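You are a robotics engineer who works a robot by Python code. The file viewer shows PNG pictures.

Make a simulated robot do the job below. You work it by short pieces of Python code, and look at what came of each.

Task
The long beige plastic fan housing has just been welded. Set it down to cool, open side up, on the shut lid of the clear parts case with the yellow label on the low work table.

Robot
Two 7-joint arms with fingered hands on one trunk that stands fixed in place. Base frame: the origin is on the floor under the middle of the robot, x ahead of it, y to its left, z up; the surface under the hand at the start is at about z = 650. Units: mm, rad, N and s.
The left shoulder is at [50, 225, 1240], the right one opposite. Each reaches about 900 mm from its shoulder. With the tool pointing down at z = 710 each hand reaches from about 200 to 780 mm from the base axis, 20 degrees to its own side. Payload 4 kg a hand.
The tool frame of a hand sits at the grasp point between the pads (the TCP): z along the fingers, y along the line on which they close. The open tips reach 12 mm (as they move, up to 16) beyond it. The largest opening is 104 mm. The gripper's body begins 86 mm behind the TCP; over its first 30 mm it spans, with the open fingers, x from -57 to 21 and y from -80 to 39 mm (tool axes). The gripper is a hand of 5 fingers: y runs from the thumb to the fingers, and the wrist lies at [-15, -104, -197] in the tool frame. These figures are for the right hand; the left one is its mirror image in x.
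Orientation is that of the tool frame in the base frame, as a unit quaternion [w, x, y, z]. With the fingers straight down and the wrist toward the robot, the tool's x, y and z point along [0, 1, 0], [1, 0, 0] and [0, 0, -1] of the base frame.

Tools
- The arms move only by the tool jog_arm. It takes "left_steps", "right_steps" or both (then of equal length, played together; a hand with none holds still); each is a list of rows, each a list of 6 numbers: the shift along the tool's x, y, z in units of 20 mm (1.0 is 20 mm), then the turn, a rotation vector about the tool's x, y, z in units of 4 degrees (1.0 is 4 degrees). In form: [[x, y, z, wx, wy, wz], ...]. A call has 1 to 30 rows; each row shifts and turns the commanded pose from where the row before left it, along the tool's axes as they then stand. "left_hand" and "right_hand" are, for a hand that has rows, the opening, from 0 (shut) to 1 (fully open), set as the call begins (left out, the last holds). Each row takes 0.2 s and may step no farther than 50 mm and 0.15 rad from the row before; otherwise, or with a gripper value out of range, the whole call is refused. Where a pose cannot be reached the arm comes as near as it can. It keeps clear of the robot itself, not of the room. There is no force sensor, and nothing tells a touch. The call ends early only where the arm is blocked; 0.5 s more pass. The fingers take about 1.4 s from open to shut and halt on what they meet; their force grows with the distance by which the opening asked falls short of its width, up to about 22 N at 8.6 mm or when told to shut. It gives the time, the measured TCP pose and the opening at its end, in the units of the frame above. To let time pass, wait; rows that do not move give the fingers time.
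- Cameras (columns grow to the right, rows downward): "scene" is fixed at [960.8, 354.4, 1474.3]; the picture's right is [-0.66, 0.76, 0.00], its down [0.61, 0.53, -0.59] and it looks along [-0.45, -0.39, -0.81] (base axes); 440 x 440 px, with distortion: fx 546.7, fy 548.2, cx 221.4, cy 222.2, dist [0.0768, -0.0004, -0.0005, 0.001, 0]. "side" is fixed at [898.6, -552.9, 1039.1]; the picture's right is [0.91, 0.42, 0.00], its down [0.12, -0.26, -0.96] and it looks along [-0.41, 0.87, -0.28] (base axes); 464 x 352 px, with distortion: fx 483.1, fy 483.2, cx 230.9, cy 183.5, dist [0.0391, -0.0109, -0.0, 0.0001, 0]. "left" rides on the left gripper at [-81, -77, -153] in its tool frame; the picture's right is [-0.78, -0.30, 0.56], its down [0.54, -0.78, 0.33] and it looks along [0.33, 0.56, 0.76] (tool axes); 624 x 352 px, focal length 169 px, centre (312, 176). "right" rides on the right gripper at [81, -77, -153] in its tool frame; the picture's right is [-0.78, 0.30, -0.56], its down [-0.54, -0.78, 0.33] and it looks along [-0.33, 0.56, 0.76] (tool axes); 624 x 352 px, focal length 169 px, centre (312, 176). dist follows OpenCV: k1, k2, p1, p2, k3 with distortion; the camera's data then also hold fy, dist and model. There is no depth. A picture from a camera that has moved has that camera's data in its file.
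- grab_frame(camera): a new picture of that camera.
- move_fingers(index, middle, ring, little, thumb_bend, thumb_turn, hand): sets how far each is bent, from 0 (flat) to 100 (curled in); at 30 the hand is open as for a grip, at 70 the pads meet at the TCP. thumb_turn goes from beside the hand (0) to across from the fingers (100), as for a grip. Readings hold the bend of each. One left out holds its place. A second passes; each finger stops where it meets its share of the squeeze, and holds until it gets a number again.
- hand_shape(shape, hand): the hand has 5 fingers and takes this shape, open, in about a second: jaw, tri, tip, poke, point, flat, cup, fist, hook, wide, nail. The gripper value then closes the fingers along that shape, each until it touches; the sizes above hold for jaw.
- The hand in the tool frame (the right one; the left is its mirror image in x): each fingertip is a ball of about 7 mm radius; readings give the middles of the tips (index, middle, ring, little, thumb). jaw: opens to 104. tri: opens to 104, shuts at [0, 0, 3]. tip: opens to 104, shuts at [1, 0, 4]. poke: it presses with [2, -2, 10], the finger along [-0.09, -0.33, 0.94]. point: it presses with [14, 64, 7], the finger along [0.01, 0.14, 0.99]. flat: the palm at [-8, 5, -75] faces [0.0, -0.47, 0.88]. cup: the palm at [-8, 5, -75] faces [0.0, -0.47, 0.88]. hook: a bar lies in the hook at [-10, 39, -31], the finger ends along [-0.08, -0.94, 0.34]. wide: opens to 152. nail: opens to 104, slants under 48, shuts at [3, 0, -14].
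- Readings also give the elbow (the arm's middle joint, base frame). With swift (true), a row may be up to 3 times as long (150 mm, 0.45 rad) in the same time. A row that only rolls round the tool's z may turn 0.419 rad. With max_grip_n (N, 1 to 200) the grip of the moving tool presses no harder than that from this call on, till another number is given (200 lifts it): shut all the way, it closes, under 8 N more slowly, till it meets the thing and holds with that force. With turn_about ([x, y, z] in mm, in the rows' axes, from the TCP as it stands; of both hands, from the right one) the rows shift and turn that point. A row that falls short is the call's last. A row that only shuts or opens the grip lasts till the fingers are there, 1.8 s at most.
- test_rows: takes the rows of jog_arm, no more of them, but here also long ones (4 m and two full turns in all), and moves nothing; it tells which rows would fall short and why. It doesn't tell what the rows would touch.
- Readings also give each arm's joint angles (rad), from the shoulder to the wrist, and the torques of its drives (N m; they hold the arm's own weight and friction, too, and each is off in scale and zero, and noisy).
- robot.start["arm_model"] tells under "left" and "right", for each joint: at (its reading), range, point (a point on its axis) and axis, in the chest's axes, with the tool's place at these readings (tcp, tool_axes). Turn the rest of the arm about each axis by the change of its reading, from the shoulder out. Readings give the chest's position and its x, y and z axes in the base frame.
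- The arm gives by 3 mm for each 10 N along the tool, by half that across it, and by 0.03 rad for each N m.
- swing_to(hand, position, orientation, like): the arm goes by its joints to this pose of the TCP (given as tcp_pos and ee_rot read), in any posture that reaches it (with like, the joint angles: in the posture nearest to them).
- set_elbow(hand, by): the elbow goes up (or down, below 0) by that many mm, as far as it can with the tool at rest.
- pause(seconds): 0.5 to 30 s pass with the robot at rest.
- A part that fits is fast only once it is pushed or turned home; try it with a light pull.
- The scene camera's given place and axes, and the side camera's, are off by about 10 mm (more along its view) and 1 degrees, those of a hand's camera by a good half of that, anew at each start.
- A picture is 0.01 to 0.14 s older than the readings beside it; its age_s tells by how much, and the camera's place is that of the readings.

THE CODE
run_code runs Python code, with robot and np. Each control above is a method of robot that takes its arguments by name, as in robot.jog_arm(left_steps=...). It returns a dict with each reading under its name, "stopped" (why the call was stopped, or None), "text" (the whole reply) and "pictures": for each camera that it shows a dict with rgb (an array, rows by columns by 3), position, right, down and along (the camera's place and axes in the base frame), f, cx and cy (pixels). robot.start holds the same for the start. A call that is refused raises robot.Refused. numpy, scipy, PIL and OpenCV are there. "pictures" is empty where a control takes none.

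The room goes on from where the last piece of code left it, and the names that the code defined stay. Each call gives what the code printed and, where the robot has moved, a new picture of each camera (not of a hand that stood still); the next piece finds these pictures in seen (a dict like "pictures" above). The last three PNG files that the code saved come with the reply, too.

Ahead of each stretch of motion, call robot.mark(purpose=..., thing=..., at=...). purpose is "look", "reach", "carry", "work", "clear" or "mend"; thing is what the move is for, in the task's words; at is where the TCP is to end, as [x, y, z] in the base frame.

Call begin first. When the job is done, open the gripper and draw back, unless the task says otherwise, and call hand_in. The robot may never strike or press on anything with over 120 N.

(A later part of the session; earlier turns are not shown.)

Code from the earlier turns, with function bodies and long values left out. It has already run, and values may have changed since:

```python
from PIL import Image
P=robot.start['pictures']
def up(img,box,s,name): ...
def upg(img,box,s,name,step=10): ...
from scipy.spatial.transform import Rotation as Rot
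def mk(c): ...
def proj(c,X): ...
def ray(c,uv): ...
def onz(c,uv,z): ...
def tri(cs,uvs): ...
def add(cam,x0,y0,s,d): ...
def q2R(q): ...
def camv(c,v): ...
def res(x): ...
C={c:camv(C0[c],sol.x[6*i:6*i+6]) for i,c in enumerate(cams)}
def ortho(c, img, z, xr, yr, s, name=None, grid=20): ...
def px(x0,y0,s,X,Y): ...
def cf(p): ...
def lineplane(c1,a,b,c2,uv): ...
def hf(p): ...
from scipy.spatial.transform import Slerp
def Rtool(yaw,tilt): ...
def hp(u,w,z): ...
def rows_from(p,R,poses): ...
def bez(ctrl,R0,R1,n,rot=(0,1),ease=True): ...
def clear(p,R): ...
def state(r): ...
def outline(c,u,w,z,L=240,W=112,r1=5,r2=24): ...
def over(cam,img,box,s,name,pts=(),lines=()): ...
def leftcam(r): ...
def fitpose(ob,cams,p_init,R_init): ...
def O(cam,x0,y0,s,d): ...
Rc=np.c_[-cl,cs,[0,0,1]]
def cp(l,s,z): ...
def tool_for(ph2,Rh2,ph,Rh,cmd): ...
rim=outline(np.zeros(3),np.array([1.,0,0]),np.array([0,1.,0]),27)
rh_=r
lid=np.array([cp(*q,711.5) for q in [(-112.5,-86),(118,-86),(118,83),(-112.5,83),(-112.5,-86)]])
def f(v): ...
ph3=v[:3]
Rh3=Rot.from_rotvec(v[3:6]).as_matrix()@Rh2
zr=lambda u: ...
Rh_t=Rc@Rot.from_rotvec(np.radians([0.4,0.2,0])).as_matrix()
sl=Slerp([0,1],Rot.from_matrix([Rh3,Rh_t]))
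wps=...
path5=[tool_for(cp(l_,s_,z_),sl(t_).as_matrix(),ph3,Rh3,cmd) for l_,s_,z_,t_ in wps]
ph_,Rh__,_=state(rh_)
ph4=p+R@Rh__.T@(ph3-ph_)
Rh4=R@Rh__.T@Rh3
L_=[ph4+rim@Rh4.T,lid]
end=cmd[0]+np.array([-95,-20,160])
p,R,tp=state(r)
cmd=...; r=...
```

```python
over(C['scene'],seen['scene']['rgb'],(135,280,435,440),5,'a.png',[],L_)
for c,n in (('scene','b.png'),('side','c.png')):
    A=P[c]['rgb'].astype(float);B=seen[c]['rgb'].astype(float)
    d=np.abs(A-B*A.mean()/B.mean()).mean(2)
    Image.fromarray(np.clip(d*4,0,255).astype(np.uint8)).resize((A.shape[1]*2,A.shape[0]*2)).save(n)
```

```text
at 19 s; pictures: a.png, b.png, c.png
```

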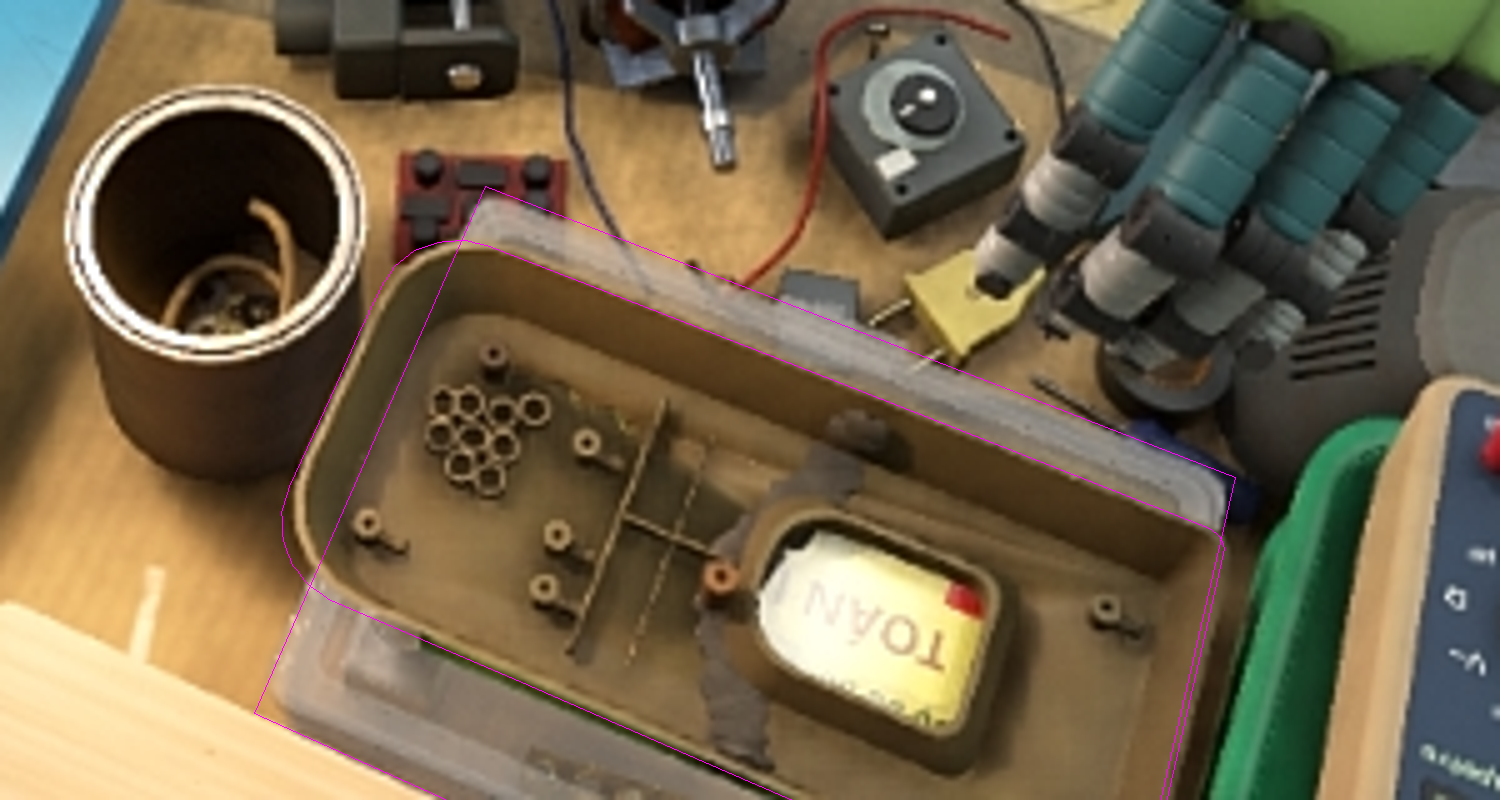

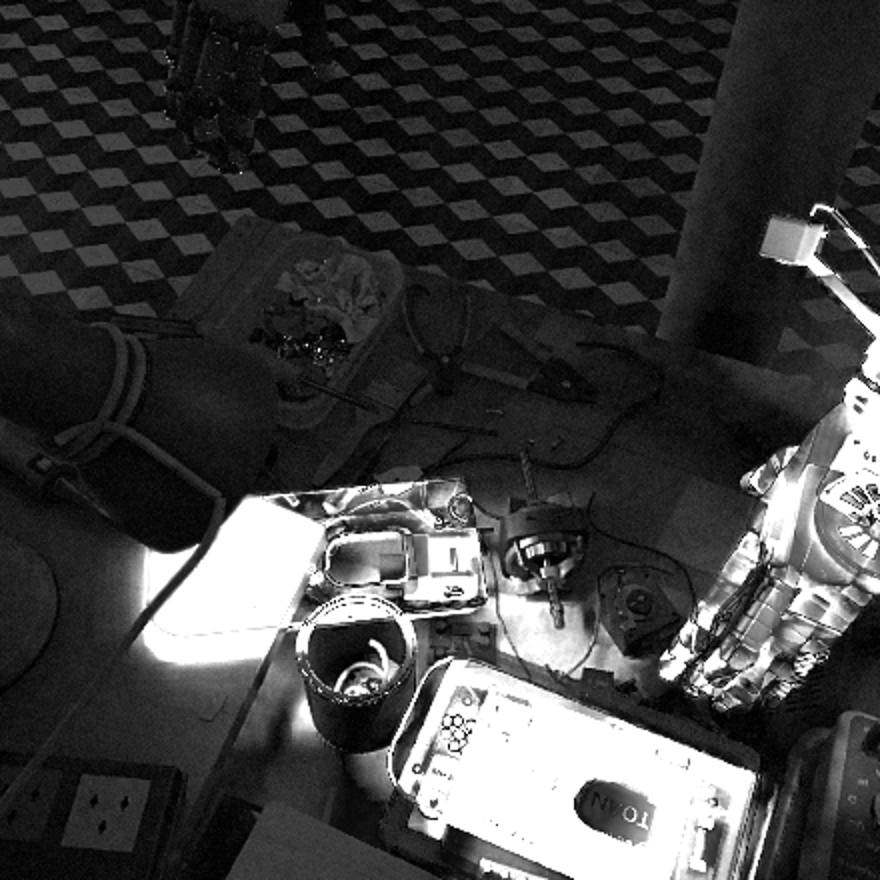

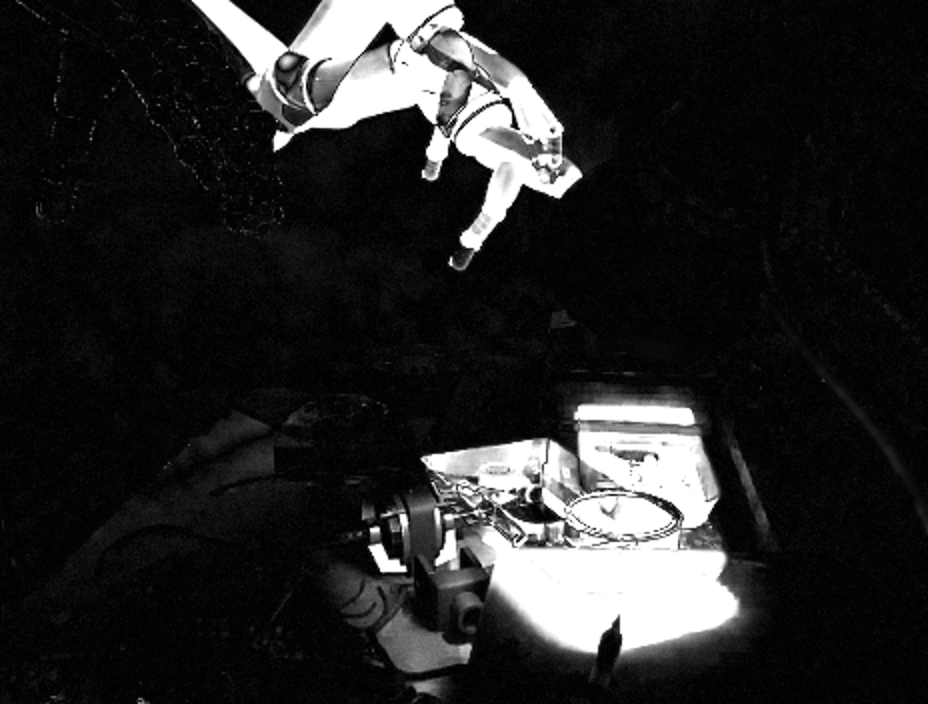

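Request:
hand_in()

```text
Handed in.
```

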